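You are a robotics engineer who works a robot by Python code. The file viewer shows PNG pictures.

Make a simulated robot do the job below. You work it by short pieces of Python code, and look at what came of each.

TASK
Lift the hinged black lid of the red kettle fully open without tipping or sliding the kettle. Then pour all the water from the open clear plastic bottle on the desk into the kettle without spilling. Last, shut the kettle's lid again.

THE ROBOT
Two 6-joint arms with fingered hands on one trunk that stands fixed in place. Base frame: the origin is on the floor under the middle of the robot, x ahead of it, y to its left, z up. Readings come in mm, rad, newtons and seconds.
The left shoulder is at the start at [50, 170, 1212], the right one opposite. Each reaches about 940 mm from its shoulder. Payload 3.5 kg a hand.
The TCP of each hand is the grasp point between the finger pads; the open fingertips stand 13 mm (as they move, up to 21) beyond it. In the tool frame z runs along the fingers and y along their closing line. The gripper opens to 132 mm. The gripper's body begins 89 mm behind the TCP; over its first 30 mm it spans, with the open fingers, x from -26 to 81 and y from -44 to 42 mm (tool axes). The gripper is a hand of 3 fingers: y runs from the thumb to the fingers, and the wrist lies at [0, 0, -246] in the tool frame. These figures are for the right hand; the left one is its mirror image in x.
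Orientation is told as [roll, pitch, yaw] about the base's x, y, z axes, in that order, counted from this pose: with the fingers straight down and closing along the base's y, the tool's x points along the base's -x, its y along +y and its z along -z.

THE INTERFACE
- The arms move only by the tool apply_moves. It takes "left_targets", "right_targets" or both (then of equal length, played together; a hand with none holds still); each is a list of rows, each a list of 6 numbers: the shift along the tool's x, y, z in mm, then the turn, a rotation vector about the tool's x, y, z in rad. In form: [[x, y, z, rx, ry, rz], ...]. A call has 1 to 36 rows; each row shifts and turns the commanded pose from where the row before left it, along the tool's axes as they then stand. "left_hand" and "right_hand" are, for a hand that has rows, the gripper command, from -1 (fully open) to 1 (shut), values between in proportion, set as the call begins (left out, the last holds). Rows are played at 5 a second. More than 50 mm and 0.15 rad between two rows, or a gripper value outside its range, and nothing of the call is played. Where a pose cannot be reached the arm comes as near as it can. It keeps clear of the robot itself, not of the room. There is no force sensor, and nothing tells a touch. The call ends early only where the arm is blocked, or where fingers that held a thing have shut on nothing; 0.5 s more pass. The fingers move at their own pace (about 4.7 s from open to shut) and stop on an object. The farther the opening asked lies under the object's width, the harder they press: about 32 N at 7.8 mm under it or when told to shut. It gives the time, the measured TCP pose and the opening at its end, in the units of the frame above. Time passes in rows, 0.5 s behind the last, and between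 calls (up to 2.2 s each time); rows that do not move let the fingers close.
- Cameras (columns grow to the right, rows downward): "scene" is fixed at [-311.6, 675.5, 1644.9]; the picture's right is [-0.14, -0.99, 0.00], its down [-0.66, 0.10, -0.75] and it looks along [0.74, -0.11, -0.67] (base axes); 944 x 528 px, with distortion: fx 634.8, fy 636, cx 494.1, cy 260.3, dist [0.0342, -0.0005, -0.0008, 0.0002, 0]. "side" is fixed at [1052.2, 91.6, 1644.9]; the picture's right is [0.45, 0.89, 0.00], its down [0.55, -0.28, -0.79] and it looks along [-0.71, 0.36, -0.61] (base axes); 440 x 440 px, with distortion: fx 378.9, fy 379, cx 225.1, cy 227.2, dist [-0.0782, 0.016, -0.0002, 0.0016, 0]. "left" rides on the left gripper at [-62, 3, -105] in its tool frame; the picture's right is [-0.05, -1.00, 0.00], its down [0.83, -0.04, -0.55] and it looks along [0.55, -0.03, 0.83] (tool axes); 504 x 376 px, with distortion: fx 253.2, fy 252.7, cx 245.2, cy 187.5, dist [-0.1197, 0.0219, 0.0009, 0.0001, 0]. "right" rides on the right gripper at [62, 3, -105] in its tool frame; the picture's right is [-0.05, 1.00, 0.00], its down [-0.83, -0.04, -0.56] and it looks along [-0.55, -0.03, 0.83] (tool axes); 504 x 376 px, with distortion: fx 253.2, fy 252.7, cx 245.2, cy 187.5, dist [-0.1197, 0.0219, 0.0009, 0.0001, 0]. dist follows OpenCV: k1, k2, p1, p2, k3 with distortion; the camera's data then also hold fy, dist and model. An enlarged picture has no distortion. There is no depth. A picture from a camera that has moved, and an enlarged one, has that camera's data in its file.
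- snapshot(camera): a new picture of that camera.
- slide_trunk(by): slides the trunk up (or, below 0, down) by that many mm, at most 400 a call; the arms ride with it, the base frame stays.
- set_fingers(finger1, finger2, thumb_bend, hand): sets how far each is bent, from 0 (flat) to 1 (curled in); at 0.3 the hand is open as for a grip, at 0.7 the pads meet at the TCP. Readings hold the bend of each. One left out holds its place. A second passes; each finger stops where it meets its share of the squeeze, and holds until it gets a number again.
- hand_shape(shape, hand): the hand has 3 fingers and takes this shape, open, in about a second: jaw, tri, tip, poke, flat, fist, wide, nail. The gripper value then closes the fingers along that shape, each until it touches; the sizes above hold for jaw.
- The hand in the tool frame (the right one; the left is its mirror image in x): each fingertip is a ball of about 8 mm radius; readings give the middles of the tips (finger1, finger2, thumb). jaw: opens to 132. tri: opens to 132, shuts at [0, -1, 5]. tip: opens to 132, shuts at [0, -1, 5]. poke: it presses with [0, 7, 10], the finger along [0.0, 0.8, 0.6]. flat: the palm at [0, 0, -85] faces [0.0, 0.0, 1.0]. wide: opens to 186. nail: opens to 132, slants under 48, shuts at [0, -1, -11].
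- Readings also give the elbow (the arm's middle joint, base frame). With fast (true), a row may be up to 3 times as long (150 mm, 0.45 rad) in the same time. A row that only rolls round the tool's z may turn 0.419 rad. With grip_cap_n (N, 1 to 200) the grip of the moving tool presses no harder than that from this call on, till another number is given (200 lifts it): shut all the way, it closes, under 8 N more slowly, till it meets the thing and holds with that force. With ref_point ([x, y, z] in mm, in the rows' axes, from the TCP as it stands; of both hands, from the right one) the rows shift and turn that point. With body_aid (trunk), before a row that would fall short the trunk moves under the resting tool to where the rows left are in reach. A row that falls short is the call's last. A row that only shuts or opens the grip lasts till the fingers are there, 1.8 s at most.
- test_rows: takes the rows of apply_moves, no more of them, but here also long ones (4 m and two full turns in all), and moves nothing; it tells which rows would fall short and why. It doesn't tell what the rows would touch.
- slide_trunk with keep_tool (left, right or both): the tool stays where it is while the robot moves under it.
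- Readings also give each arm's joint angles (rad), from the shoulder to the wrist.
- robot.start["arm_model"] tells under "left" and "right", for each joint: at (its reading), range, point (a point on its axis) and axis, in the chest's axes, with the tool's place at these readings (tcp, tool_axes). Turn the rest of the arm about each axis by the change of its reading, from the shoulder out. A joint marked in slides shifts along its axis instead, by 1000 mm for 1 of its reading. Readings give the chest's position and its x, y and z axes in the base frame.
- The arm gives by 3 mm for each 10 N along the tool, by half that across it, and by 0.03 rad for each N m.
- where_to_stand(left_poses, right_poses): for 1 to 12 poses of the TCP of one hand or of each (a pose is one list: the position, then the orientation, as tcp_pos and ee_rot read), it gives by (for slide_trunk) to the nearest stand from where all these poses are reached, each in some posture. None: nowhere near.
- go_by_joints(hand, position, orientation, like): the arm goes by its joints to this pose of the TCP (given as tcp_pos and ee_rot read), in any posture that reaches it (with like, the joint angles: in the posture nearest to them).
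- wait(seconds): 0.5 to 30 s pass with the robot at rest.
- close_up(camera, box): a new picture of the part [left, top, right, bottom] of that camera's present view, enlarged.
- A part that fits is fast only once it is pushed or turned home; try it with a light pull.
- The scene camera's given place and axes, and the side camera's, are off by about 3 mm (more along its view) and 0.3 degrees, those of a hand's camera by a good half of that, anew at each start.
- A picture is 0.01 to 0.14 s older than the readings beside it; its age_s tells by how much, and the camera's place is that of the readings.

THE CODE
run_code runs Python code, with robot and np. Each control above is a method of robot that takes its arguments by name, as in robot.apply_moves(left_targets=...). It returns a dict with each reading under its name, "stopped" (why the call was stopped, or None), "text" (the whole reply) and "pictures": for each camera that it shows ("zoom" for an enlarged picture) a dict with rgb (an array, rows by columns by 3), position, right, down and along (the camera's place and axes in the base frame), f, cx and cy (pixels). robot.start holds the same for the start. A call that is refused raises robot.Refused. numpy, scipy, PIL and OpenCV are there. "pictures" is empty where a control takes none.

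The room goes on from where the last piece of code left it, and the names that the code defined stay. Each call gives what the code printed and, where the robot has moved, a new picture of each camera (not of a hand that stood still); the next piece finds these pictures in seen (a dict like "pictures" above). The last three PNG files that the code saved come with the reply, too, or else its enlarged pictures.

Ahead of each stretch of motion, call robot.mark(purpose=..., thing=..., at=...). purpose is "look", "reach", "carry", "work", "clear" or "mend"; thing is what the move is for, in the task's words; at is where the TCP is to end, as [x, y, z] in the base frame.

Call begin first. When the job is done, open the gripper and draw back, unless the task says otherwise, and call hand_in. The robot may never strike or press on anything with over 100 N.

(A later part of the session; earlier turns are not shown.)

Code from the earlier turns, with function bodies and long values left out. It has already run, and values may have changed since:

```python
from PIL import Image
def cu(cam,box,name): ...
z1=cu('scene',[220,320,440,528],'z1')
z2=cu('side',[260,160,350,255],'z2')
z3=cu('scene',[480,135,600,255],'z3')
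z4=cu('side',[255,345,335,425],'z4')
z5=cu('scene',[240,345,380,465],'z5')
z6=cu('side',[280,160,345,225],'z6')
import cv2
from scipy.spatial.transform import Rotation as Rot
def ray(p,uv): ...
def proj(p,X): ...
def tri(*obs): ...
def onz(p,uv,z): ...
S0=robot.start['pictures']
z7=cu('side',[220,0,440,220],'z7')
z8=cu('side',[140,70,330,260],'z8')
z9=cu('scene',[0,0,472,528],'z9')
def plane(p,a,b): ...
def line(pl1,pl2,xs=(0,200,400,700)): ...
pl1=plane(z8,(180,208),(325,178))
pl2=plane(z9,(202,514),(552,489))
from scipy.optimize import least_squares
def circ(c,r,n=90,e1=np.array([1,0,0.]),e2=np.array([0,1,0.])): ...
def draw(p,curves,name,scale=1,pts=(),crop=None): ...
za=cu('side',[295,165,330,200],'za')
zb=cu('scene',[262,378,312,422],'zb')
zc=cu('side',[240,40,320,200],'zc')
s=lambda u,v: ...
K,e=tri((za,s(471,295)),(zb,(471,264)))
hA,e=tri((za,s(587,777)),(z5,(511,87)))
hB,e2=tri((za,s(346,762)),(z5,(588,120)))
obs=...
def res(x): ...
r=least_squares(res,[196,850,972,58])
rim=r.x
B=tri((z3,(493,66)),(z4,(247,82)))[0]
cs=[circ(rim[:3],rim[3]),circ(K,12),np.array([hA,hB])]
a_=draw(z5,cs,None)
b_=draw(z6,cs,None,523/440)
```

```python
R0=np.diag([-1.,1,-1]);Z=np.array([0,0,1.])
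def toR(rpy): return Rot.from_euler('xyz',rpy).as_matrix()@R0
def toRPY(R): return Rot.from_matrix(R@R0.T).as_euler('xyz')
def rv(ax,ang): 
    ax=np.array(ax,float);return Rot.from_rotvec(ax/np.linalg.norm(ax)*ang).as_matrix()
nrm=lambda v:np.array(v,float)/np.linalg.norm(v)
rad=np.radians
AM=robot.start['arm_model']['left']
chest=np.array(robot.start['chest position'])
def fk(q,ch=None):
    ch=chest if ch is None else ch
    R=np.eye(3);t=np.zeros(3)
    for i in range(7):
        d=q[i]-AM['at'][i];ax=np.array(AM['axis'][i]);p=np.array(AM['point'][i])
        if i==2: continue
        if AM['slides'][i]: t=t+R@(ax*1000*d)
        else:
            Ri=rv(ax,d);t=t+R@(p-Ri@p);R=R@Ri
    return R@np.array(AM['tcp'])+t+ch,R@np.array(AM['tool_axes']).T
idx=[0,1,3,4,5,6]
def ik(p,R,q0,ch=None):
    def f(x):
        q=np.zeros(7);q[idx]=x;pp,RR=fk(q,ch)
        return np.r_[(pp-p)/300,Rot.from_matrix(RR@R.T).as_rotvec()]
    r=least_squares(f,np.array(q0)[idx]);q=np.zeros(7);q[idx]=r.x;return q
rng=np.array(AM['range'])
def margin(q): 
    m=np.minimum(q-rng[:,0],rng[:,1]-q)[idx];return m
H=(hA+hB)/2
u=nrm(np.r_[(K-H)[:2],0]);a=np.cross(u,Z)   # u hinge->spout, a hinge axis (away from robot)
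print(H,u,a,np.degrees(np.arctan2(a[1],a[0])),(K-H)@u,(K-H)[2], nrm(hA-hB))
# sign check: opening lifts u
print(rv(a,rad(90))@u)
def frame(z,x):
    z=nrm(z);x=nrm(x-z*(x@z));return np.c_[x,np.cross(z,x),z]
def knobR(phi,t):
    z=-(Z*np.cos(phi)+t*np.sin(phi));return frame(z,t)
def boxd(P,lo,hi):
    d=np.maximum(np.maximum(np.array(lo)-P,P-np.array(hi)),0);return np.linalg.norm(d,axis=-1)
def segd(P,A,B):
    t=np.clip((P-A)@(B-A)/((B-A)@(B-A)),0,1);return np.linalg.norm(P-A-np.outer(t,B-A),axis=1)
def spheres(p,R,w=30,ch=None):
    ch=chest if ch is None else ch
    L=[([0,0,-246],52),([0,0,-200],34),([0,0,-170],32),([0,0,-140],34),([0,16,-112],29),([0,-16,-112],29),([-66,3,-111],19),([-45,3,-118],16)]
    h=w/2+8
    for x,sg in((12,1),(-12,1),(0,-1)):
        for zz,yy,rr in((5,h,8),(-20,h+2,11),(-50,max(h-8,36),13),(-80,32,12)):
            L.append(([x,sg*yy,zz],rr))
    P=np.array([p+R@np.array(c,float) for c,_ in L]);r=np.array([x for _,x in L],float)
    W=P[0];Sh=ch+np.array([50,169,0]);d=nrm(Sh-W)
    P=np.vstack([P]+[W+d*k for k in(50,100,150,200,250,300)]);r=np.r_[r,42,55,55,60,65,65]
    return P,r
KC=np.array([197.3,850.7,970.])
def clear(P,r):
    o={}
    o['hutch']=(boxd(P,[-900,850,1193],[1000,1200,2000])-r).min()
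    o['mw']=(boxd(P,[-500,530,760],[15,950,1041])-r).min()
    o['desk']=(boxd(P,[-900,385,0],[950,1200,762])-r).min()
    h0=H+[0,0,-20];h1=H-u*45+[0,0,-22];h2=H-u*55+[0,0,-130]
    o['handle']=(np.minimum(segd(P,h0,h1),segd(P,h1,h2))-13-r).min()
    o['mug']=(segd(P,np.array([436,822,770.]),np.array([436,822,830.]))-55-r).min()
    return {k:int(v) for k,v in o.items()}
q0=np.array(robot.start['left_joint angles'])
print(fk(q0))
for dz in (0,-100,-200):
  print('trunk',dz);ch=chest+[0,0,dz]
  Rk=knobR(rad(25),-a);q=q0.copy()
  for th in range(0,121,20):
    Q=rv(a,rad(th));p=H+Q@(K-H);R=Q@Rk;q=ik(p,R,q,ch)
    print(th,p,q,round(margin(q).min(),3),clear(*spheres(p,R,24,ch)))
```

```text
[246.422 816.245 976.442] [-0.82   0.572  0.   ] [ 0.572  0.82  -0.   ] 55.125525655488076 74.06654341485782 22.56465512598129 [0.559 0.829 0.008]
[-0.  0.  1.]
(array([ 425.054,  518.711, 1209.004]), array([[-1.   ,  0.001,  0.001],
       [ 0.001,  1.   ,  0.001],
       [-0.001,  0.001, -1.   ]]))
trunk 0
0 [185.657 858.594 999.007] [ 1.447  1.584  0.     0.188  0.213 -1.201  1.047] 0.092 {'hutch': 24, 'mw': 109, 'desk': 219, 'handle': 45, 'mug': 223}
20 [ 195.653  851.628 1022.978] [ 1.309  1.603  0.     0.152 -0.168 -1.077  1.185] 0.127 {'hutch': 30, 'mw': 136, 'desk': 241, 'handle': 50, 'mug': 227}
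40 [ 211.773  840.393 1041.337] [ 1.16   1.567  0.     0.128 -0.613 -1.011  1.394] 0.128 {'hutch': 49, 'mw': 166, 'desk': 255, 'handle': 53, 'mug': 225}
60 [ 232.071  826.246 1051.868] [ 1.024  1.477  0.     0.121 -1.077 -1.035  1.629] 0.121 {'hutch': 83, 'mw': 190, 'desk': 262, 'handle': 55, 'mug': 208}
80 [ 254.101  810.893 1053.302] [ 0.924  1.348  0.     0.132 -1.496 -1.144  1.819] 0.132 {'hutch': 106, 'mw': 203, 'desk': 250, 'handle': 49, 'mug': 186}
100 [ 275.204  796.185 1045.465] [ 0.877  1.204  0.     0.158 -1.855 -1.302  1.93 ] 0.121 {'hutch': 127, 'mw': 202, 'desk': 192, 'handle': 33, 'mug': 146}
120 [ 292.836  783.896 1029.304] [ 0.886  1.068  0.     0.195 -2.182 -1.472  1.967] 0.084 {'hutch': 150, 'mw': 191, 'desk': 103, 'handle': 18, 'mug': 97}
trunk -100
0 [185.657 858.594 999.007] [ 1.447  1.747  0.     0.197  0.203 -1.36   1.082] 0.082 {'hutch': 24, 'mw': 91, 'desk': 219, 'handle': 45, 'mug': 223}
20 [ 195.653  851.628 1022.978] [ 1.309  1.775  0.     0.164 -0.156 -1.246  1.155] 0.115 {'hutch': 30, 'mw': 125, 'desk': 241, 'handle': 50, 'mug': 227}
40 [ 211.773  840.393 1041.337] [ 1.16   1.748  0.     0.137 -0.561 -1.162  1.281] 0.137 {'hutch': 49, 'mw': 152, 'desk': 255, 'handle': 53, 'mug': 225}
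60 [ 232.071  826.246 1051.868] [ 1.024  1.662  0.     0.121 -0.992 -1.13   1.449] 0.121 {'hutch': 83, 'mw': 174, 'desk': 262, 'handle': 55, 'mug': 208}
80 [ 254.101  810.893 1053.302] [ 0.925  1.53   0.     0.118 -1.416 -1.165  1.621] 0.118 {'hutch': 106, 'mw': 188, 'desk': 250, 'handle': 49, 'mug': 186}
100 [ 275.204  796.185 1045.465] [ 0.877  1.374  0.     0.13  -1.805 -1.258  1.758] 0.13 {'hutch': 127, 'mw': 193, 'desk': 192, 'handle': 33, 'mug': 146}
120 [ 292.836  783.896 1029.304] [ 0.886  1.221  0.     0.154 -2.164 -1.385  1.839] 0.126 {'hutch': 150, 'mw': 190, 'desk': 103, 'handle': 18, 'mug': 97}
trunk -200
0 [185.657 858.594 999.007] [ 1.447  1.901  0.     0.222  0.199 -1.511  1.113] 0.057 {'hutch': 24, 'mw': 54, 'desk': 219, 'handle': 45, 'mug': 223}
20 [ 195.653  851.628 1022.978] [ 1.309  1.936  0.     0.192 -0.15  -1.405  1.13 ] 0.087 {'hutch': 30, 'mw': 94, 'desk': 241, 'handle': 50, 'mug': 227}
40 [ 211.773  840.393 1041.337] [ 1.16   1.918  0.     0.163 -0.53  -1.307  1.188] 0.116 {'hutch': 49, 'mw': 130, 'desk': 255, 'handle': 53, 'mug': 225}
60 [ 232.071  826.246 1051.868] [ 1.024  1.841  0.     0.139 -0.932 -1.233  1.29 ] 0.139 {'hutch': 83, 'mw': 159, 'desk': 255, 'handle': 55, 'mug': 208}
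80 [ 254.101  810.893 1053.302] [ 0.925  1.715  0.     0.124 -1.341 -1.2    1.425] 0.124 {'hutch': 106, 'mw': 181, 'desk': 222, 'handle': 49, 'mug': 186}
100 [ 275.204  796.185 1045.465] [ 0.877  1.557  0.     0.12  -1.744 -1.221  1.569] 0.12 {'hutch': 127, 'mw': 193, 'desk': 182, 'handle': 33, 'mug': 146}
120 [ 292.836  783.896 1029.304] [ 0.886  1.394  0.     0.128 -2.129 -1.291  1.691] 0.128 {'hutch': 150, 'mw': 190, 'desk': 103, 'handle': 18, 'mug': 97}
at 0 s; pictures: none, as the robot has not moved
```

```python
def hor(psi,pitch=0):
    z=np.array([np.cos(psi)*np.cos(pitch),np.sin(psi)*np.cos(pitch),np.sin(pitch)]);return frame(z,-Z)
q100=np.array([0.877,1.204,0,0.158,-1.855,-1.302,1.93])
for dz in (0,-150):
    ch=chest+[0,0,dz];print('trunk',dz)
    for psi in (40,55,70):
        R=hor(rad(psi));p=np.array([736,423,840])+R[:,2]*10
        q=ik(p,R,q100,ch);print(psi,q,margin(q).min(),clear(*spheres(p,R,64,ch)))
    for tl in (0,45,75,90,120,135):
        Q=rv(np.cross(Z,a),rad(tl));R=Q@hor(rad(145));m=KC-a*20+Z*40;p=m-Q@Z*133
        q=ik(p,R,q,ch);print('tilt',tl,p,q,margin(q).min(),clear(*spheres(p,R,64,ch)))
from scipy.spatial.transform import Slerp
from scipy.interpolate import CubicSpline, PchipInterpolator
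cur={'p':np.array(robot.start['left_tcp_pos'],float),'R':toR(robot.start['left_ee_rot']),'q':q0.copy()}
def rows_of(poses):
    p,R=cur['p'],cur['R'];rows=[]
    for pp,RR in poses:
        rows.append([float(v) for v in np.r_[R.T@(pp-p),Rot.from_matrix(R.T@RR).as_rotvec()]]);p,R=pp,RR
    return rows
def check(poses,w=30,every=1,extra=None):
    q=cur['q'].copy();rows=np.array(rows_of(poses))
    print('n',len(rows),'max step',np.linalg.norm(rows[:,:3],axis=1).max().round(1),np.linalg.norm(rows[:,3:],axis=1).max().round(3))
    for i,(p,R) in enumerate(poses):
        q=ik(p,R,q)
        if i%every==0 or i==len(poses)-1: print(i,p.round(0),q.round(2),round(margin(q).min(),3),clear(*spheres(p,R,w)),extra(p,R) if extra else '')
    if len(rows)<=36: print(robot.test_rows(left_targets=rows.tolist())['text'])
def ease(n):
    t=np.arange(1,n+1)/n;return 0.5*(1-np.cos(np.pi*t))*0.75+0.25*t
def bez(P,t):
    P=[np.array(x,float) for x in P]
    while len(P)>1: P=[(1-t)*P[i]+t*P[i+1] for i in range(len(P)-1)]
    return P[0]
def slerp(Ra,Rb,t): return Ra@Rot.from_rotvec(Rot.from_matrix(Ra.T@Rb).as_rotvec()*t).as_matrix()
Rk=knobR(rad(25),-a)
pre=K-a*55+Z*35
path=[(bez([cur['p'],[260,620,1160],pre-a*60+Z*40,pre],t),slerp(cur['R'],Rk,t)) for t in ease(18)]
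check(path,w=60,every=2)
```

```text
trunk 0
40 [ 0.197  0.942  0.     0.215 -2.391 -0.782  4.129] -1.1271969306864804 {'hutch': 507, 'mw': 365, 'desk': 50, 'handle': 486, 'mug': 391}
55 [ 0.107  0.976  0.     0.247 -2.025 -0.995  3.874] -0.8715907440106876 {'hutch': 511, 'mw': 405, 'desk': 53, 'handle': 508, 'mug': 393}
70 [ 0.05   1.017  0.     0.291 -1.788 -1.233  3.733] -0.7305990866187804 {'hutch': 517, 'mw': 450, 'desk': 53, 'handle': 509, 'mug': 394}
tilt 0 [185.864 834.292 877.   ] [ 0.998  1.074  0.     0.287 -1.589 -1.537  3.638] -0.6364268186534225 {'hutch': 244, 'mw': 135, 'desk': 63, 'handle': -37, 'mug': 38}
tilt 45 [132.091 757.137 915.955] [ 1.005  1.057  0.     0.186 -1.591 -1.531  2.87 ] 0.09333609470942153 {'hutch': 238, 'mw': 83, 'desk': 102, 'handle': 38, 'mug': 138}
tilt 75 [112.409 728.896 975.577] [ 1.008  1.121  0.     0.128 -1.589 -1.528  2.282] 0.12800009074448712 {'hutch': 203, 'mw': 72, 'desk': 162, 'handle': 63, 'mug': 194}
tilt 90 [ 109.818  725.178 1010.   ] [ 1.008  1.176  0.     0.11  -1.586 -1.527  1.965] 0.10991844130852728 {'hutch': 173, 'mw': 76, 'desk': 195, 'handle': 73, 'mug': 215}
tilt 120 [ 120.006  739.796 1076.5  ] [ 1.007  1.307  0.     0.106 -1.58  -1.528  1.311] 0.10557522720483917 {'hutch': 112, 'mw': 81, 'desk': 262, 'handle': 87, 'mug': 230}
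tilt 135 [ 132.091  757.137 1104.045] [ 1.005  1.366  0.     0.12  -1.577 -1.53   0.99 ] 0.11985925605945119 {'hutch': 82, 'mw': 94, 'desk': 278, 'handle': 91, 'mug': 233}
trunk -150
40 [ 0.197  1.16   0.     0.14  -2.2   -0.636  3.878] -0.8764893581634197 {'hutch': 507, 'mw': 348, 'desk': 50, 'handle': 486, 'mug': 391}
55 [ 0.107  1.186  0.     0.176 -1.887 -0.915  3.635] -0.6331173745192613 {'hutch': 511, 'mw': 387, 'desk': 53, 'handle': 508, 'mug': 393}
70 [ 0.05   1.216  0.     0.225 -1.716 -1.197  3.524] -0.5215918528585188 {'hutch': 517, 'mw': 431, 'desk': 53, 'handle': 509, 'mug': 394}
tilt 0 [185.864 834.292 877.   ] [ 0.998  1.278  0.     0.229 -1.582 -1.534  3.434] -0.43170905687364725 {'hutch': 244, 'mw': 135, 'desk': 63, 'handle': -37, 'mug': 38}
tilt 45 [132.091 757.137 915.955] [ 1.005  1.298  0.     0.128 -1.581 -1.527  2.629] 0.12809764753957983 {'hutch': 238, 'mw': 83, 'desk': 102, 'handle': 38, 'mug': 138}
tilt 75 [112.409 728.896 975.577] [ 1.008  1.394  0.     0.081 -1.576 -1.525  2.009] 0.08149758721062311 {'hutch': 203, 'mw': 72, 'desk': 162, 'handle': 63, 'mug': 194}
tilt 90 [ 109.818  725.178 1010.   ] [ 1.008  1.462  0.     0.072 -1.573 -1.524  1.679] 0.07227510014339422 {'hutch': 173, 'mw': 76, 'desk': 195, 'handle': 73, 'mug': 215}
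tilt 120 [ 120.006  739.796 1076.5  ] [ 1.007  1.596  0.     0.088 -1.567 -1.527  1.021] 0.0876080066617748 {'hutch': 112, 'mw': 81, 'desk': 243, 'handle': 87, 'mug': 230}
tilt 135 [ 132.091  757.137 1104.045] [ 1.005  1.647  0.     0.11  -1.566 -1.53   0.709] 0.1102050049579865 {'hutch': 82, 'mw': 94, 'desk': 254, 'handle': 91, 'mug': 233}
n 18 max step 41.5 0.083
0 [ 414.  526. 1204.] [ 0.78  2.01  0.    0.14  0.   -2.    0.81] 0.011 {'hutch': 273, 'mw': 333, 'desk': 428, 'handle': 332, 'mug': 387} 
2 [ 379.  549. 1193.] [ 0.86  2.    0.    0.12  0.01 -1.96  0.8 ] 0.049 {'hutch': 250, 'mw': 313, 'desk': 417, 'handle': 300, 'mug': 368} 
4 [ 328.  585. 1174.] [ 1.    1.98  0.    0.1   0.04 -1.89  0.78] 0.1 {'hutch': 213, 'mw': 287, 'desk': 397, 'handle': 254, 'mug': 344} 
6 [ 269.  633. 1148.] [ 1.17  1.93  0.    0.09  0.08 -1.79  0.75] 0.09 {'hutch': 167, 'mw': 244, 'desk': 371, 'handle': 204, 'mug': 324} 
8 [ 215.  686. 1118.] [ 1.32  1.85  0.    0.09  0.13 -1.67  0.75] 0.095 {'hutch': 123, 'mw': 178, 'desk': 340, 'handle': 167, 'mug': 316} 
10 [ 175.  735. 1088.] [ 1.43  1.78  0.    0.11  0.17 -1.54  0.78] 0.11 {'hutch': 80, 'mw': 127, 'desk': 311, 'handle': 141, 'mug': 302} 
12 [ 154.  773. 1063.] [ 1.48  1.72  0.    0.13  0.2  -1.43  0.85] 0.126 {'hutch': 42, 'mw': 94, 'desk': 285, 'handle': 117, 'mug': 286} 
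14 [ 149.  798. 1046.] [ 1.5   1.68  0.    0.14  0.22 -1.34  0.93] 0.136 {'hutch': 23, 'mw': 82, 'desk': 267, 'handle': 94, 'mug': 272} 
16 [ 152.  810. 1036.] [ 1.5   1.65  0.    0.14  0.23 -1.29  1.  ] 0.139 {'hutch': 19, 'mw': 83, 'desk': 257, 'handle': 80, 'mug': 261} 
17 [ 154.  813. 1034.] [ 1.49  1.65  0.    0.14  0.23 -1.27  1.01] 0.138 {'hutch': 19, 'mw': 84, 'desk': 254, 'handle': 76, 'mug': 257} 
every row is in reach
left fingertips at the last pose, as now bent (base frame): [[101.0, 865.0, 1035.0], [89.0, 847.0, 1025.0], [217.0, 770.0, 1031.0]]
at 0 s; pictures: scene, side
```

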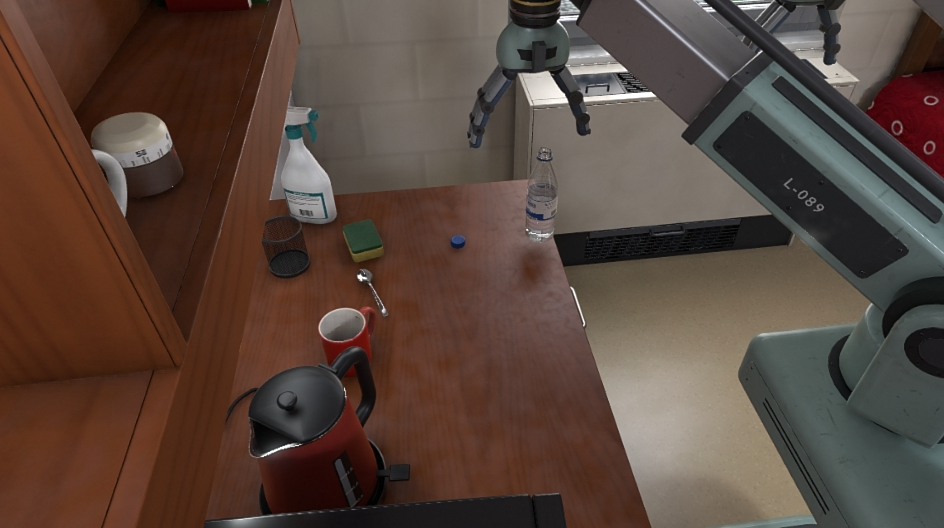

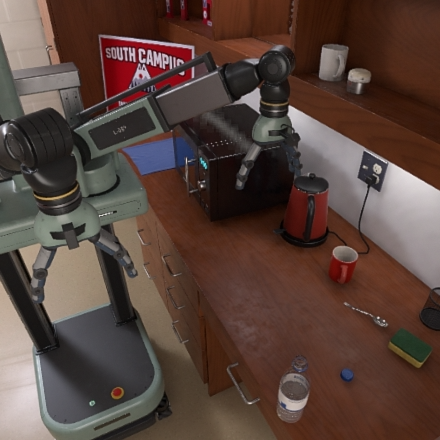

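```python
gval=lambda w:1-2*w/132
last={}
def play(poses,hand=None,**kw):
    global last,chest
    rows=rows_of(poses)
    args=dict(left_targets=rows,**kw)
    if hand is not None: args['left_hand']=float(hand)
    r=robot.apply_moves(**args);last=r
    cur['p'],cur['R']=poses[-1][0].copy(),poses[-1][1].copy();cur['q']=np.array(r['left_joint angles']);chest=np.array(r['chest position'])
    pm=np.array(r['left_tcp_pos']);Rm=toR(r['left_ee_rot'])
    print('stopped:',r['stopped'],'t',r['time'],'pos',pm,'err',pm-cur['p'],'rot err',Rot.from_matrix(Rm@cur['R'].T).as_rotvec(),'w',r['left_width'],'tips',r['left_fingertips'],'chest',chest)
    return r
pre=K-a*45+Z*22
path=[(bez([cur['p'],[260,620,1130],pre-a*80+Z*10,pre],t),slerp(cur['R'],Rk,min(1,t*1.1))) for t in ease(18)]
q=cur['q'];print(min(min(clear(*spheres(p,R,60)).values()) for p,R in path))
robot.mark(purpose='reach',thing='knob of the kettle lid',at=[float(v) for v in K])
r=play(path,hand=gval(55));print(r['text'])
```

```text
27
stopped: None t 5.0 pos [ 160.6  819.2 1021.6] err [ 0.673 -2.476  0.593] rot err [-0.003 -0.002 -0.001] w 54.9 tips [[-11.5, 35.1, 4.7], [11.6, 35.1, 5.2], [0.0, -36.2, 3.6]] chest [   0.7    1.5 1213. ]
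time: 5.0
left_tcp_pos: [160.6, 819.2, 1021.6]
left_ee_rot: [-0.004, -0.435, 0.963]
left_width: 54.9
left_shape: jaw
left_bend: [0.54, 0.54, 0.53]
left_fingertips: [[-11.5, 35.1, 4.7], [11.6, 35.1, 5.2], [0.0, -36.2, 3.6]]
left_joint angles: [1.48, 1.63, 0.0, 0.147, 0.223, -1.255, 1.025]
left_elbow: [93.0, 633.9, 1241.0]
right_tcp_pos: [574.4, 78.7, 1207.4]
right_ee_rot: [-0.003, -0.001, -0.001]
right_width: 132.0
right_shape: jaw
right_bend: [0.3, 0.3, 0.3]
right_fingertips: [[12.4, 74.3, 4.9], [-11.6, 73.9, 4.5], [-0.5, -74.7, 3.5]]
right_joint angles: [-0.443, 1.967, 0.0, 0.209, 0.0, -1.967, -1.127]
right_elbow: [489.7, 41.1, 1416.7]
left joints allow a turn about the tool's z of: [4.014, -1.92]
trunk travel left (down, up): [-697.0, 13.0]
chest position: [0.7, 1.5, 1213.0]
chest axes: [[1.0, 0.0, 0.0003], [0.0, 1.0, -0.001], [-0.0003, 0.001, 1.0]]
at 5 s; pictures: scene, left, side
```

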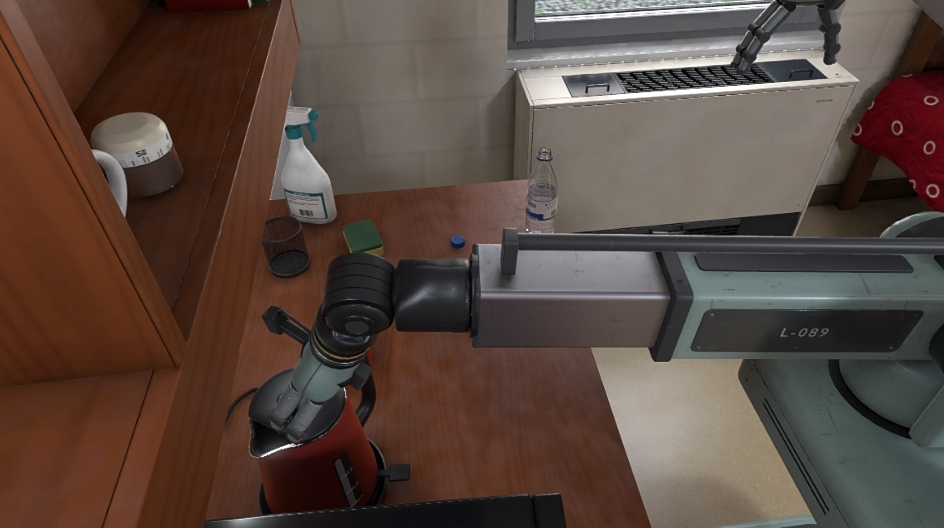

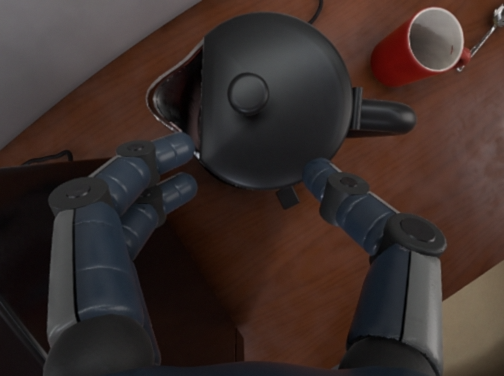

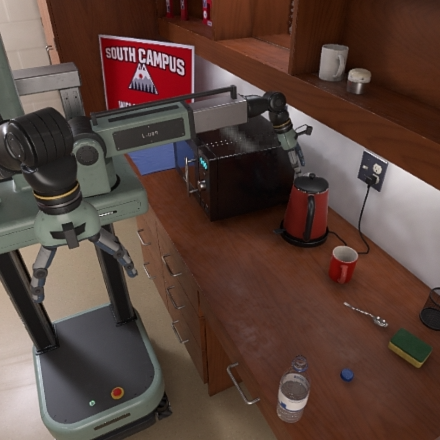

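```python
L1=cu('left',[135,0,425,215],'L1')
s1=cu('side',[275,140,335,200],'s1')
def tips(r):
    R=toR(r['left_ee_rot']);return np.array(r['left_tcp_pos'])+np.array(r['left_fingertips'])@R.T
def balls(p,r,rr=8):
    out=[]
    for c in tips(r):
        d=nrm(c-p['position']);e1=nrm(np.cross(d,p['down']));out.append(circ(c,rr,40,e1,np.cross(d,e1)))
    return out
def bright(p,g=0.6):
    q=dict(p);q['rgb']=(255*(p['rgb']/255.)**g).astype(np.uint8);return q
cs=[circ(rim[:3],rim[3]),circ(K,12),np.array([hA,hB])]
draw(bright(L1),cs+balls(L1,last),'L1',2.5);draw(bright(s1),cs+balls(s1,last),'s1',2)
```

```text
L1 (376, 504, 3) {'position': array([ 165.3,  832.1, 1142.4]), 'right': array([ 0.847, -0.532,  0.025]), 'down': array([-0.529, -0.835,  0.153]), 'along': array([-0.06 , -0.142, -0.988]), 'f': 390.3, 'cx': 187.1, 'cy': 331.2, 'age_s': 0.096}
s1 (440, 440, 3) {'position': array([1052.2,   91.6, 1644.9]), 'right': array([0.45 , 0.893, 0.   ]), 'down': array([ 0.547, -0.276, -0.79 ]), 'along': array([-0.706,  0.355, -0.613]), 'f': 2736.1, 'cx': -360.7, 'cy': 635.9, 'age_s': 0.095}
at 5 s; pictures: L1.png, s1.png
```

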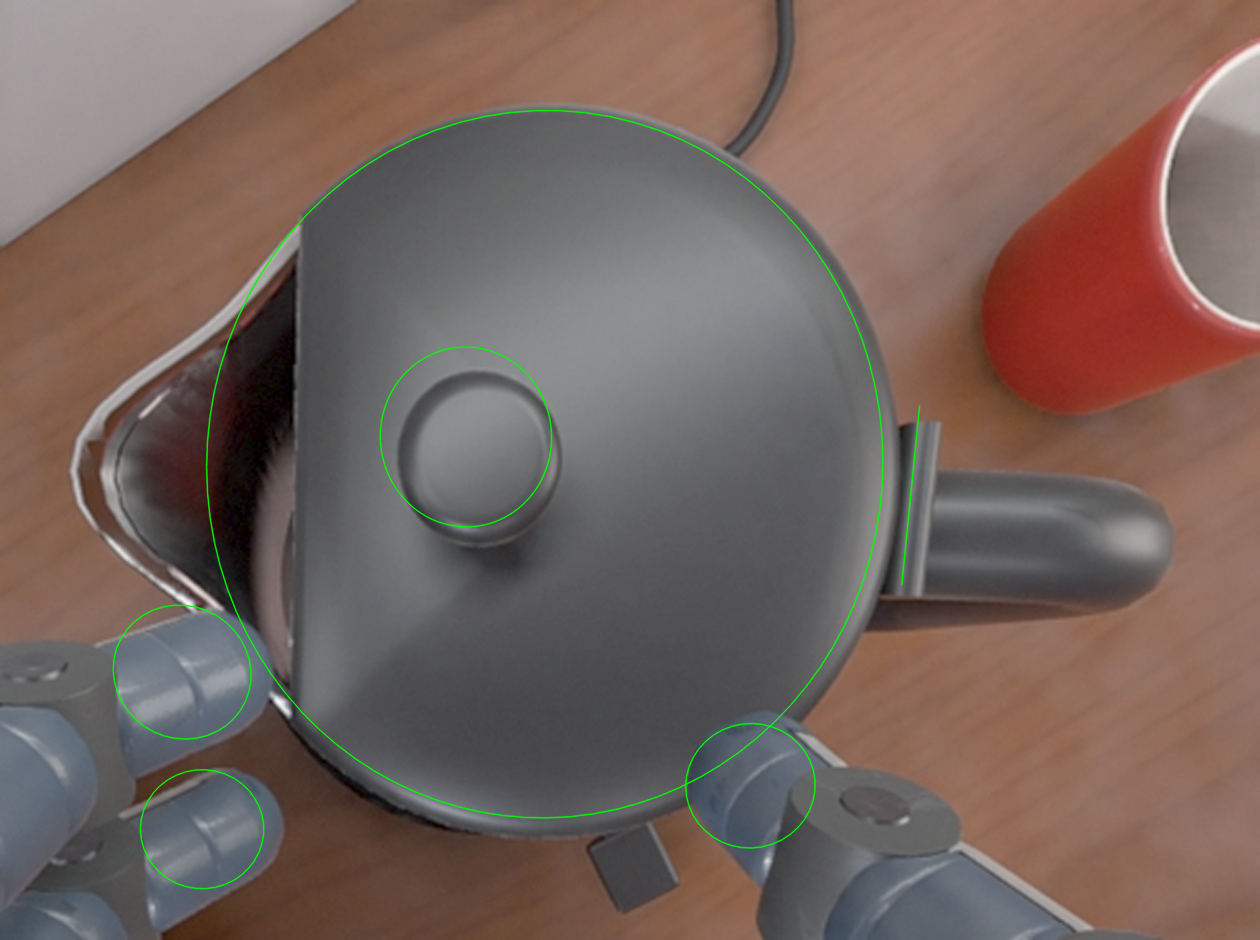

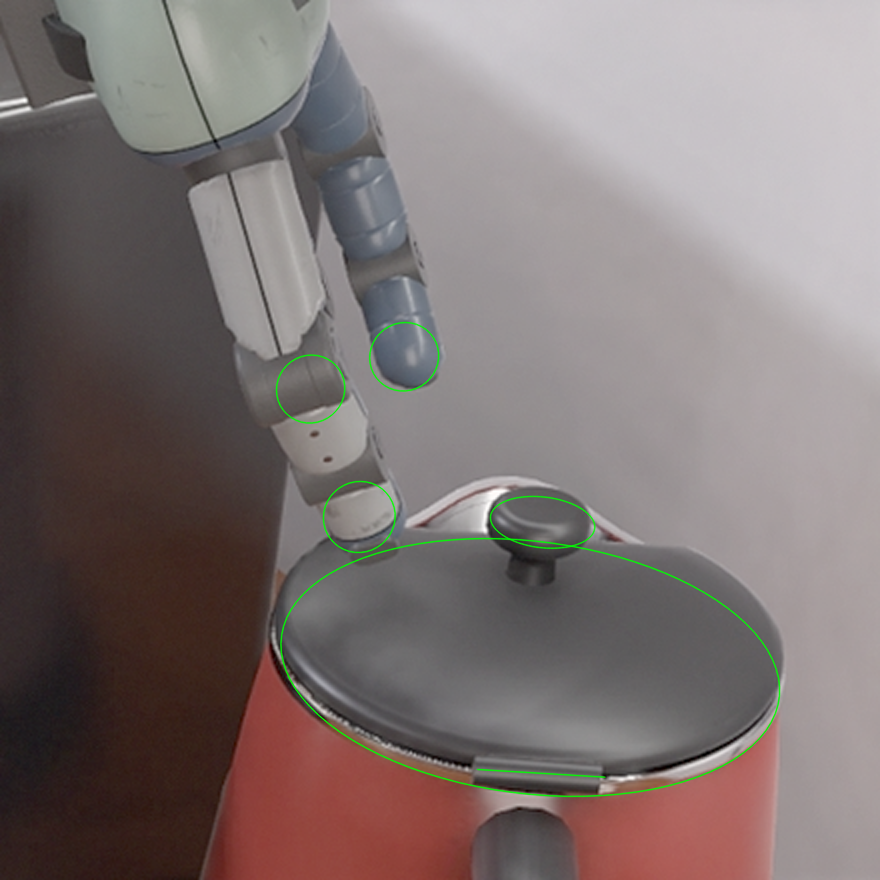

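```python
L2=cu('left',[140,115,360,225],'L2')
s2=cu('scene',[250,385,330,455],'s2')
s3=cu('side',[288,155,324,191],'s3')
draw(bright(L2),balls(L2,last),'L2',2.5);draw(bright(s2),balls(s2,last),'s2',1.3);draw(bright(s3),balls(s3,last),'s3',2)
r1=last
```

```text
L2 (376, 504, 3) {'position': array([ 165.3,  832.1, 1142.4]), 'right': array([ 0.847, -0.532,  0.025]), 'down': array([-0.529, -0.835,  0.153]), 'along': array([-0.06 , -0.142, -0.988]), 'f': 560.5, 'cx': 240.5, 'cy': 228.9, 'age_s': 0.096}
s2 (523, 944, 3) {'position': array([-311.6,  675.5, 1644.9]), 'right': array([-0.143, -0.99 ,  0.   ]), 'down': array([-0.66 ,  0.095, -0.745]), 'along': array([ 0.738, -0.106, -0.667]), 'f': 4765.0, 'cx': 1995.6, 'cy': -929.4, 'age_s': 0.092}
s3 (440, 440, 3) {'position': array([1052.2,   91.6, 1644.9]), 'right': array([0.45 , 0.893, 0.   ]), 'down': array([ 0.547, -0.276, -0.79 ]), 'along': array([-0.706,  0.355, -0.613]), 'f': 4568.9, 'cx': -760.1, 'cy': 876.7, 'age_s': 0.095}
at 5 s; pictures: L2.png, s2.png, s3.png
```

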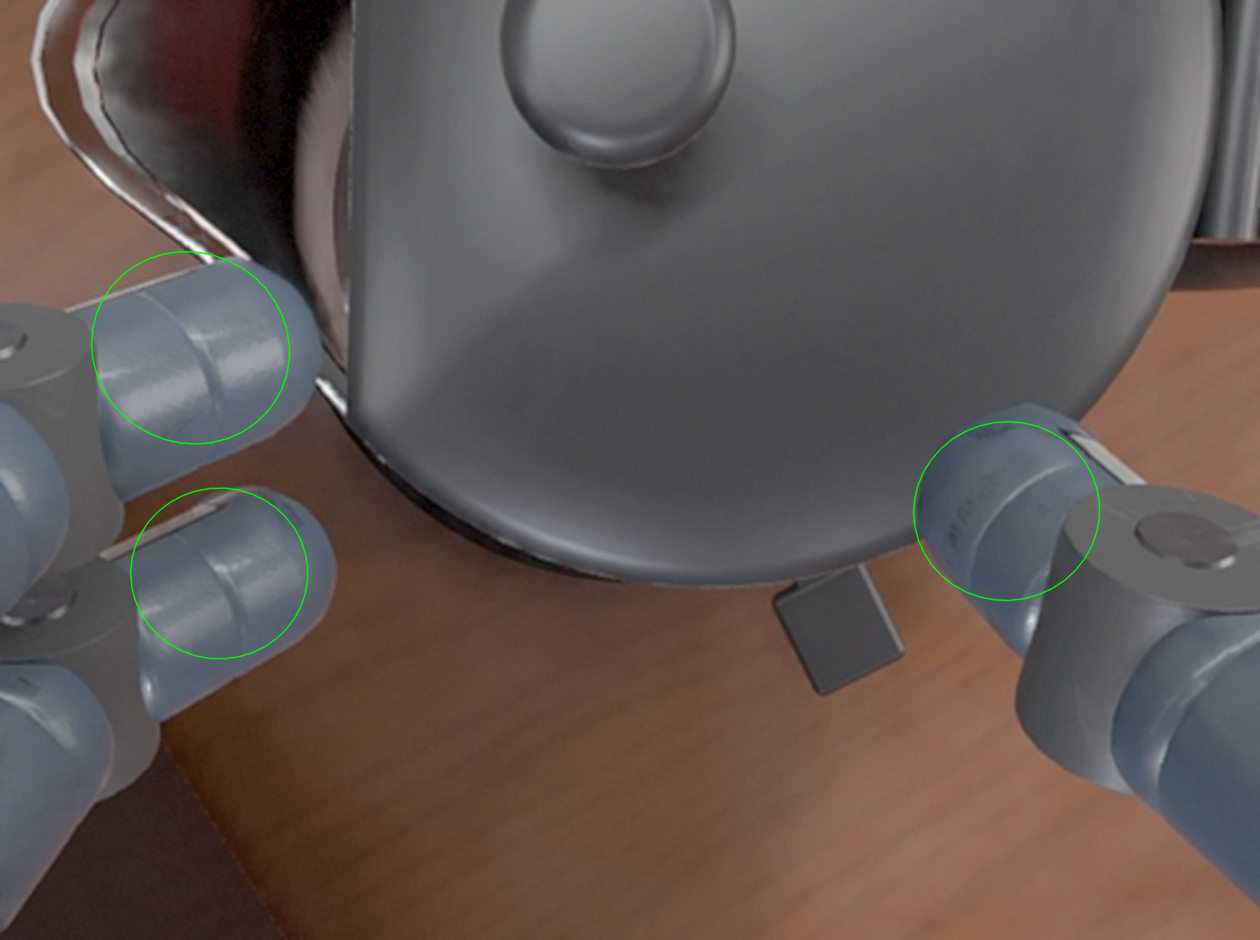

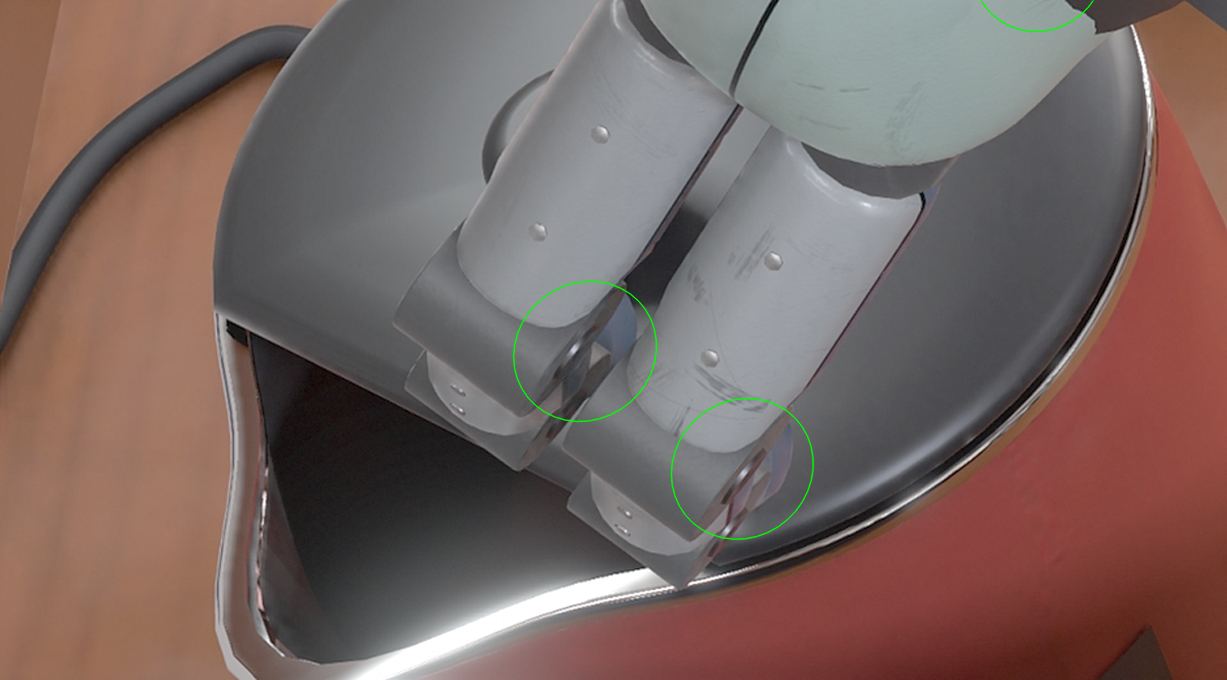

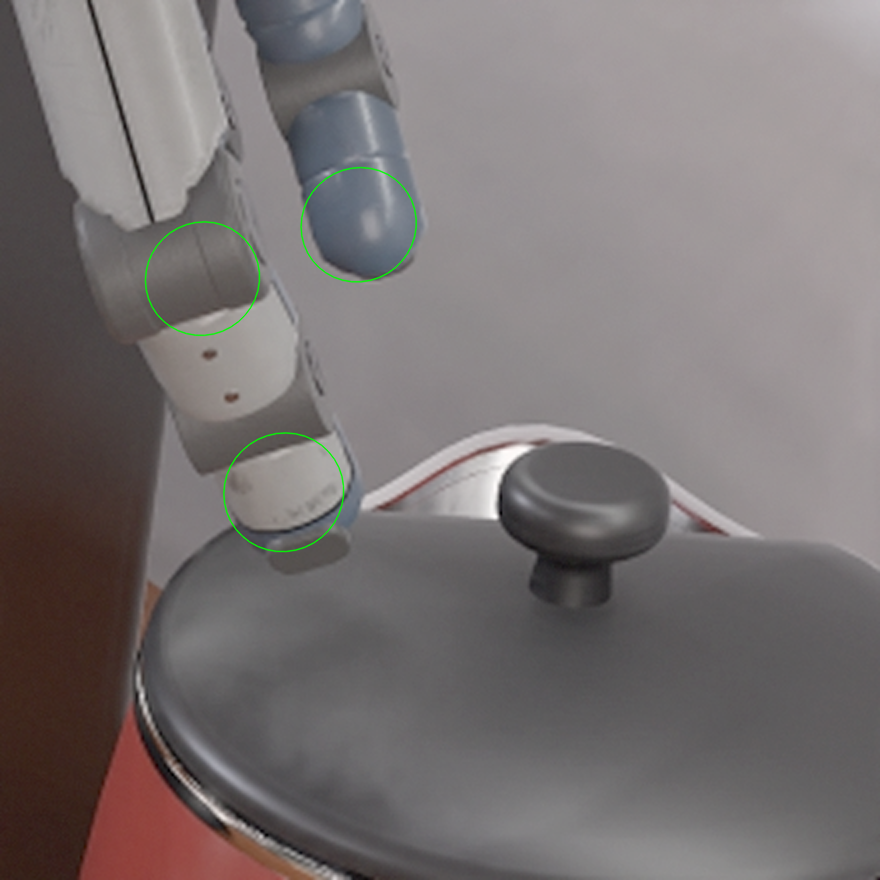

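```python
def sc(k): return lambda u_,v_:((u_+.5)/k-.5,(v_+.5)/k-.5)
c25,c13,c2,c22=sc(2.5),sc(1.3),sc(2),sc(2.2)
def adj(p,d):
    q=dict(p);Rc=np.c_[p['right'],p['down'],p['along']];Rn=Rc@Rot.from_rotvec(d[3:]).as_matrix()
    q['position']=np.array(p['position'])+Rc@d[:3];q['right'],q['down'],q['along']=Rn.T;return q
T1=tips(r1);T0=tips(robot.start)
known=[('left',L2,c25(225,350),T1[0],.6),('left',L2,c25(249,572),T1[1],.6),('left',L2,c25(1008,497),T1[2],.6),
 ('scene',s2,c13(565,337),T1[0],1.2),('scene',s2,c13(722,450),T1[1],1.2),('side',s3,c2(364,220),T1[0],.7),('side',s3,c2(297,490),T1[2],.8),
 ('side',za,c22(92,235),T0[0],.8),('scene',z3,(191,31),T0[1],3)]
feat={'K':[('side',za,c22(471,295)),('scene',zb,(471,264)),('left',L1,c25(480,459))],
 'hA':[('side',za,c22(587,777)),('scene',z5,(511,87)),('left',L1,c25(921,423))],
 'hB':[('side',za,c22(346,762)),('scene',z5,(588,120)),('left',L1,c25(904,596))],
 'B':[('scene',z3,(493,66)),('side',z4,(247,82))],
 'sw':[('scene',z1,(647,383)),('side',z2,(92,329)),('left',L2,c25(838,626))]}
names=list(feat);cams=['scene','side','left']
X0=[tri(*[(p,uv) for _,p,uv in feat[n]])[0] for n in names]
def resid(x):
    D={c:x[6*i:6*i+6] for i,c in enumerate(cams)};out=[]
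    for c in cams:
        k=.55 if c=='left' else 1
        out+=list(D[c][:3]/(np.array([2,2,3.5])*k))+list(D[c][3:]/(rad(.2)*k))
    def e(c,p,uv,X,sg):
        q=adj(p,D[c]);dep=(X-q['position'])@q['along'];return list((proj(q,X)[0]-uv)*dep/q['f']/sg)
    for c,p,uv,X,sg in known: out+=e(c,p,np.array(uv),X,sg)
    for j,n in enumerate(names):
        for c,p,uv in feat[n]: out+=e(c,p,np.array(uv),x[18+3*j:21+3*j],1.2 if n=='sw' else .4)
    return np.array(out)
r=least_squares(resid,np.r_[np.zeros(18),np.concatenate(X0)],x_scale='jac')
DC={c:r.x[6*i:6*i+6] for i,c in enumerate(cams)}
sd=np.sqrt(np.diag(np.linalg.inv(r.jac.T@r.jac)))
for c in cams: print(c,DC[c][:3],np.degrees(DC[c][3:]))
F={n:r.x[18+3*j:21+3*j] for j,n in enumerate(names)}
for j,n in enumerate(names): print(n,F[n],F[n]-X0[j],sd[18+3*j:21+3*j])
print(r.fun[18:].round(1))
```

```text
scene [ 0.986  0.417 -0.934] [-0.016  0.101 -0.078]
side [ 1.368 -0.452 -0.339] [-0.043 -0.107 -0.014]
left [-1.56   0.422 -3.146] [-0.027 -0.037  0.018]
K [185.043 856.824 998.114] [-0.852 -0.385 -1.112] [0.434 0.402 0.652]
hA [253.878 826.263 975.748] [-0.141 -0.796 -0.981] [0.526 0.41  0.643]
hB [238.06  802.711 975.546] [-0.189 -1.007 -1.09 ] [0.502 0.407 0.629]
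B [736.211 420.683 973.334] [-0.187 -1.592  0.001] [1.587 1.324 1.787]
sw [185.437 739.016 799.987] [-1.026 -1.325 -1.403] [0.927 0.867 1.469]
[-0.5 -0.2 -0.4 -0.6  0.7  1.5 -0.   0.4  0.   0.9  0.5  0.2 -1.  -0.3  1.5 -0.4  0.  -0.3 -0.6  0.1 -0.  -0.1 -0.1 -0.5 -0.  -0.   0.3 -0.1 -0.2
 -0.2  0.   0.1 -0.  -0.3 -0.2  0.1 -0.1 -0.  -0.1  0.  -0.1  0.4  0.7  0.1  0.3  0.7]
at 5 s; pictures: none, as the robot has not moved
```

```python
K=F['K'];hA=F['hA'];hB=F['hB'];H=(hA+hB)/2
u=nrm(np.r_[(K-H)[:2],0]);a=np.cross(u,Z);KC=H+u*60;KC[2]=969.5
print(H,u,a,KC)
cur['p']=np.array(last['left_tcp_pos'],float)
gk=K-Rk@np.array([0,2,4.7])-Z*0.5
path=[(bez([cur['p'],gk+Z*14-a*8,gk],t),Rk) for t in ease(6)]
r=play(path,hand=gval(40))
def cua(cam,box):
    p=robot.close_up(camera=cam,box=[int(v) for v in box])['pictures']['zoom'];return adj(p,DC[cam])
L3=cua('left',[170,110,330,230]);s4=cua('side',[290,155,330,195])
cs=[circ(K,11.8),np.array([hA,hB])]
draw(bright(L3),cs+balls(L3,last),'L3',2);draw(bright(s4),cs+balls(s4,last),'s4',2)
```

```text
[245.969 814.487 975.647] [-0.821  0.571  0.   ] [ 0.571  0.821 -0.   ] [196.697 848.726 969.5  ]
stopped: None t 6.5 pos [ 185.9  855.5 1002.2] err [0.352 1.449 0.327] rot err [-0.003 -0.002 -0.001] w 39.2 tips [[-11.8, 27.4, 4.8], [11.8, 28.6, 5.0], [0.2, -29.2, 4.0]] chest [   0.8    1.5 1213. ]
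at 7 s; pictures: scene, left, side, L3.png, s4.png
```

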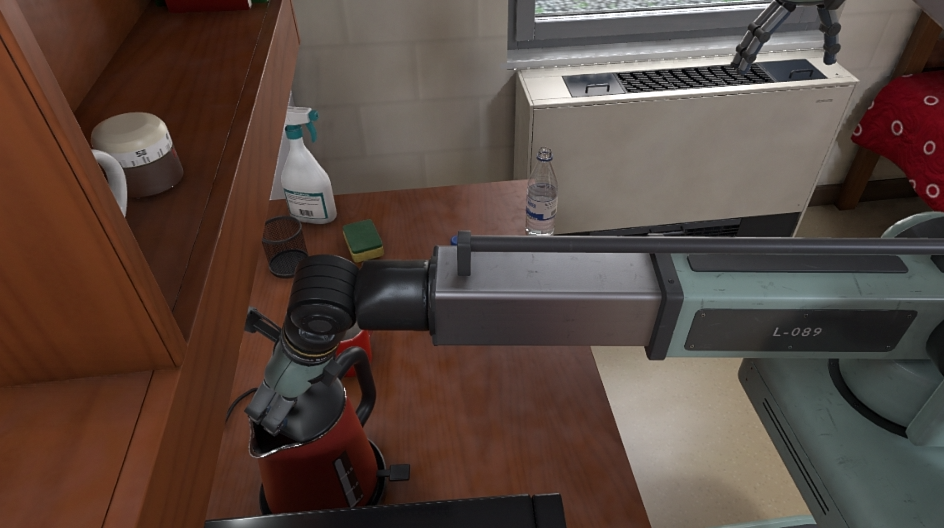

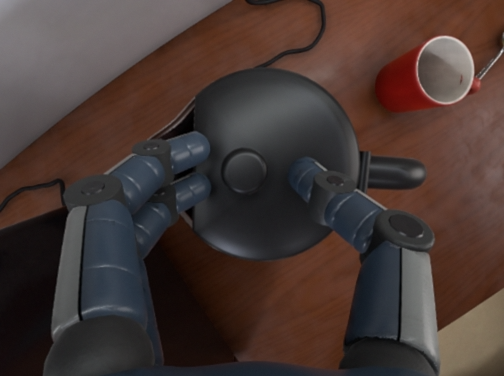

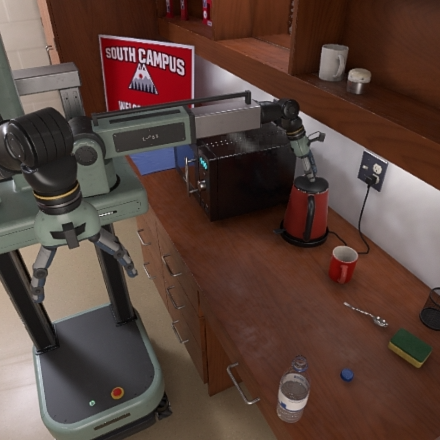

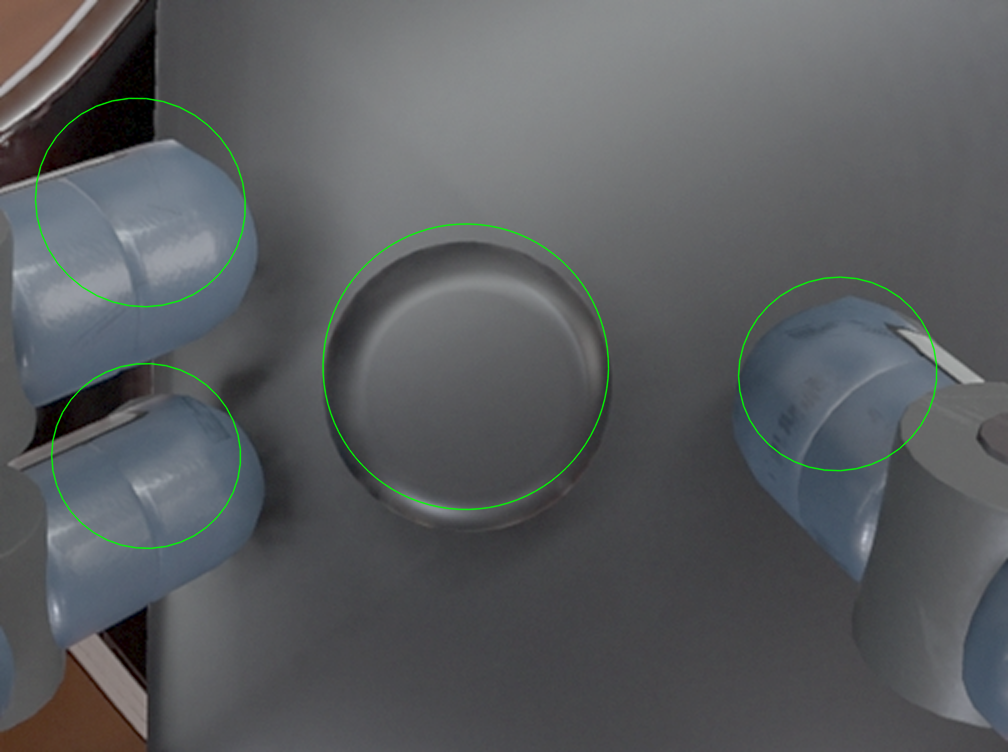

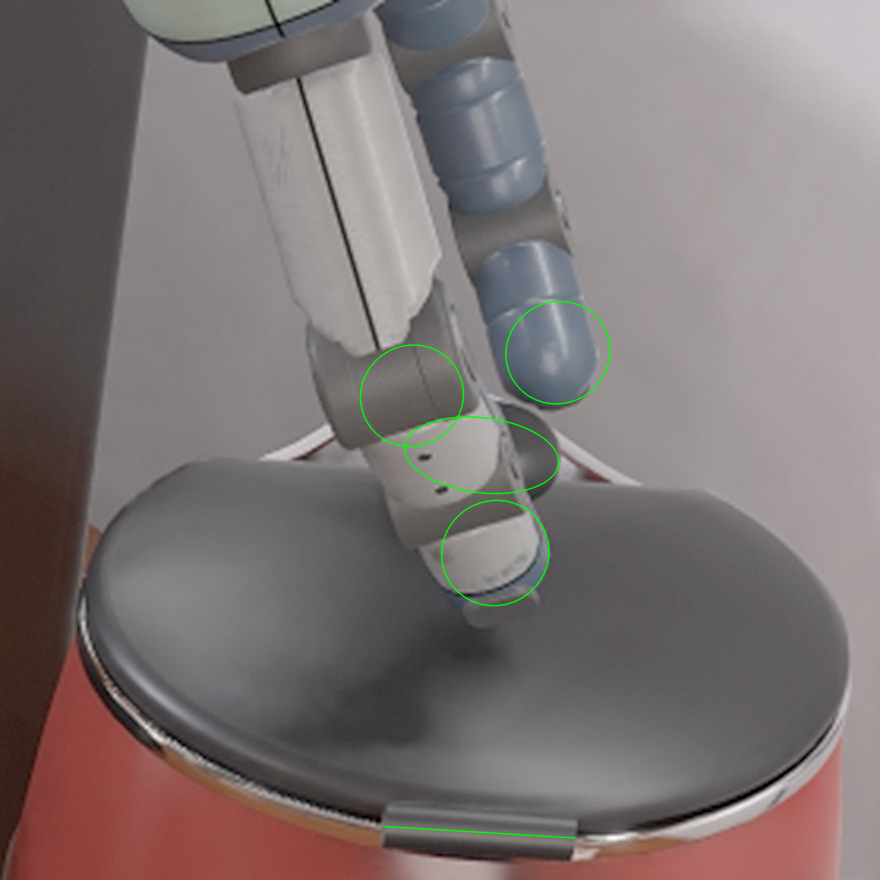

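```python
hold=lambda n:[(cur['p'].copy(),cur['R'].copy()) for _ in range(n)]
r=play(hold(1),hand=1,grip_cap_n=6)
print(r['text'])
L3=cua('left',[170,110,330,230]);draw(bright(L3),[],'L3',2)
```

```text
stopped: None t 9.2 pos [ 186.   855.9 1002.6] err [0.452 1.849 0.727] rot err [-0.004 -0.003 -0.001] w 15.8 tips [[-11.9, 14.3, 5.1], [12.3, 14.6, 4.8], [0.2, -15.5, 4.2]] chest [   0.9    1.6 1213. ]
time: 9.2
left_tcp_pos: [186.0, 855.9, 1002.6]
left_ee_rot: [-0.005, -0.435, 0.963]
left_width: 15.8
left_shape: jaw
left_bend: [0.66, 0.66, 0.65]
left_fingertips: [[-11.9, 14.3, 5.1], [12.3, 14.6, 4.8], [0.2, -15.5, 4.2]]
left_joint angles: [1.445, 1.595, 0.0, 0.183, 0.213, -1.213, 1.052]
left_elbow: [113.6, 669.7, 1225.0]
right_tcp_pos: [574.5, 78.9, 1207.4]
right_ee_rot: [-0.003, -0.001, -0.001]
right_width: 132.0
right_shape: jaw
right_bend: [0.3, 0.3, 0.3]
right_fingertips: [[12.4, 74.3, 4.9], [-11.6, 73.9, 4.5], [-0.5, -74.7, 3.5]]
right_joint angles: [-0.443, 1.967, 0.0, 0.209, 0.0, -1.967, -1.127]
right_elbow: [489.7, 41.1, 1416.7]
left joints allow a turn about the tool's z of: [4.014, -1.92]
trunk travel left (down, up): [-697.0, 13.0]
chest position: [0.9, 1.6, 1213.0]
chest axes: [[1.0, 0.0, 0.0002], [0.0, 1.0, -0.0011], [-0.0002, 0.0011, 1.0]]
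at 9 s; pictures: scene, left, side, L3.png
```

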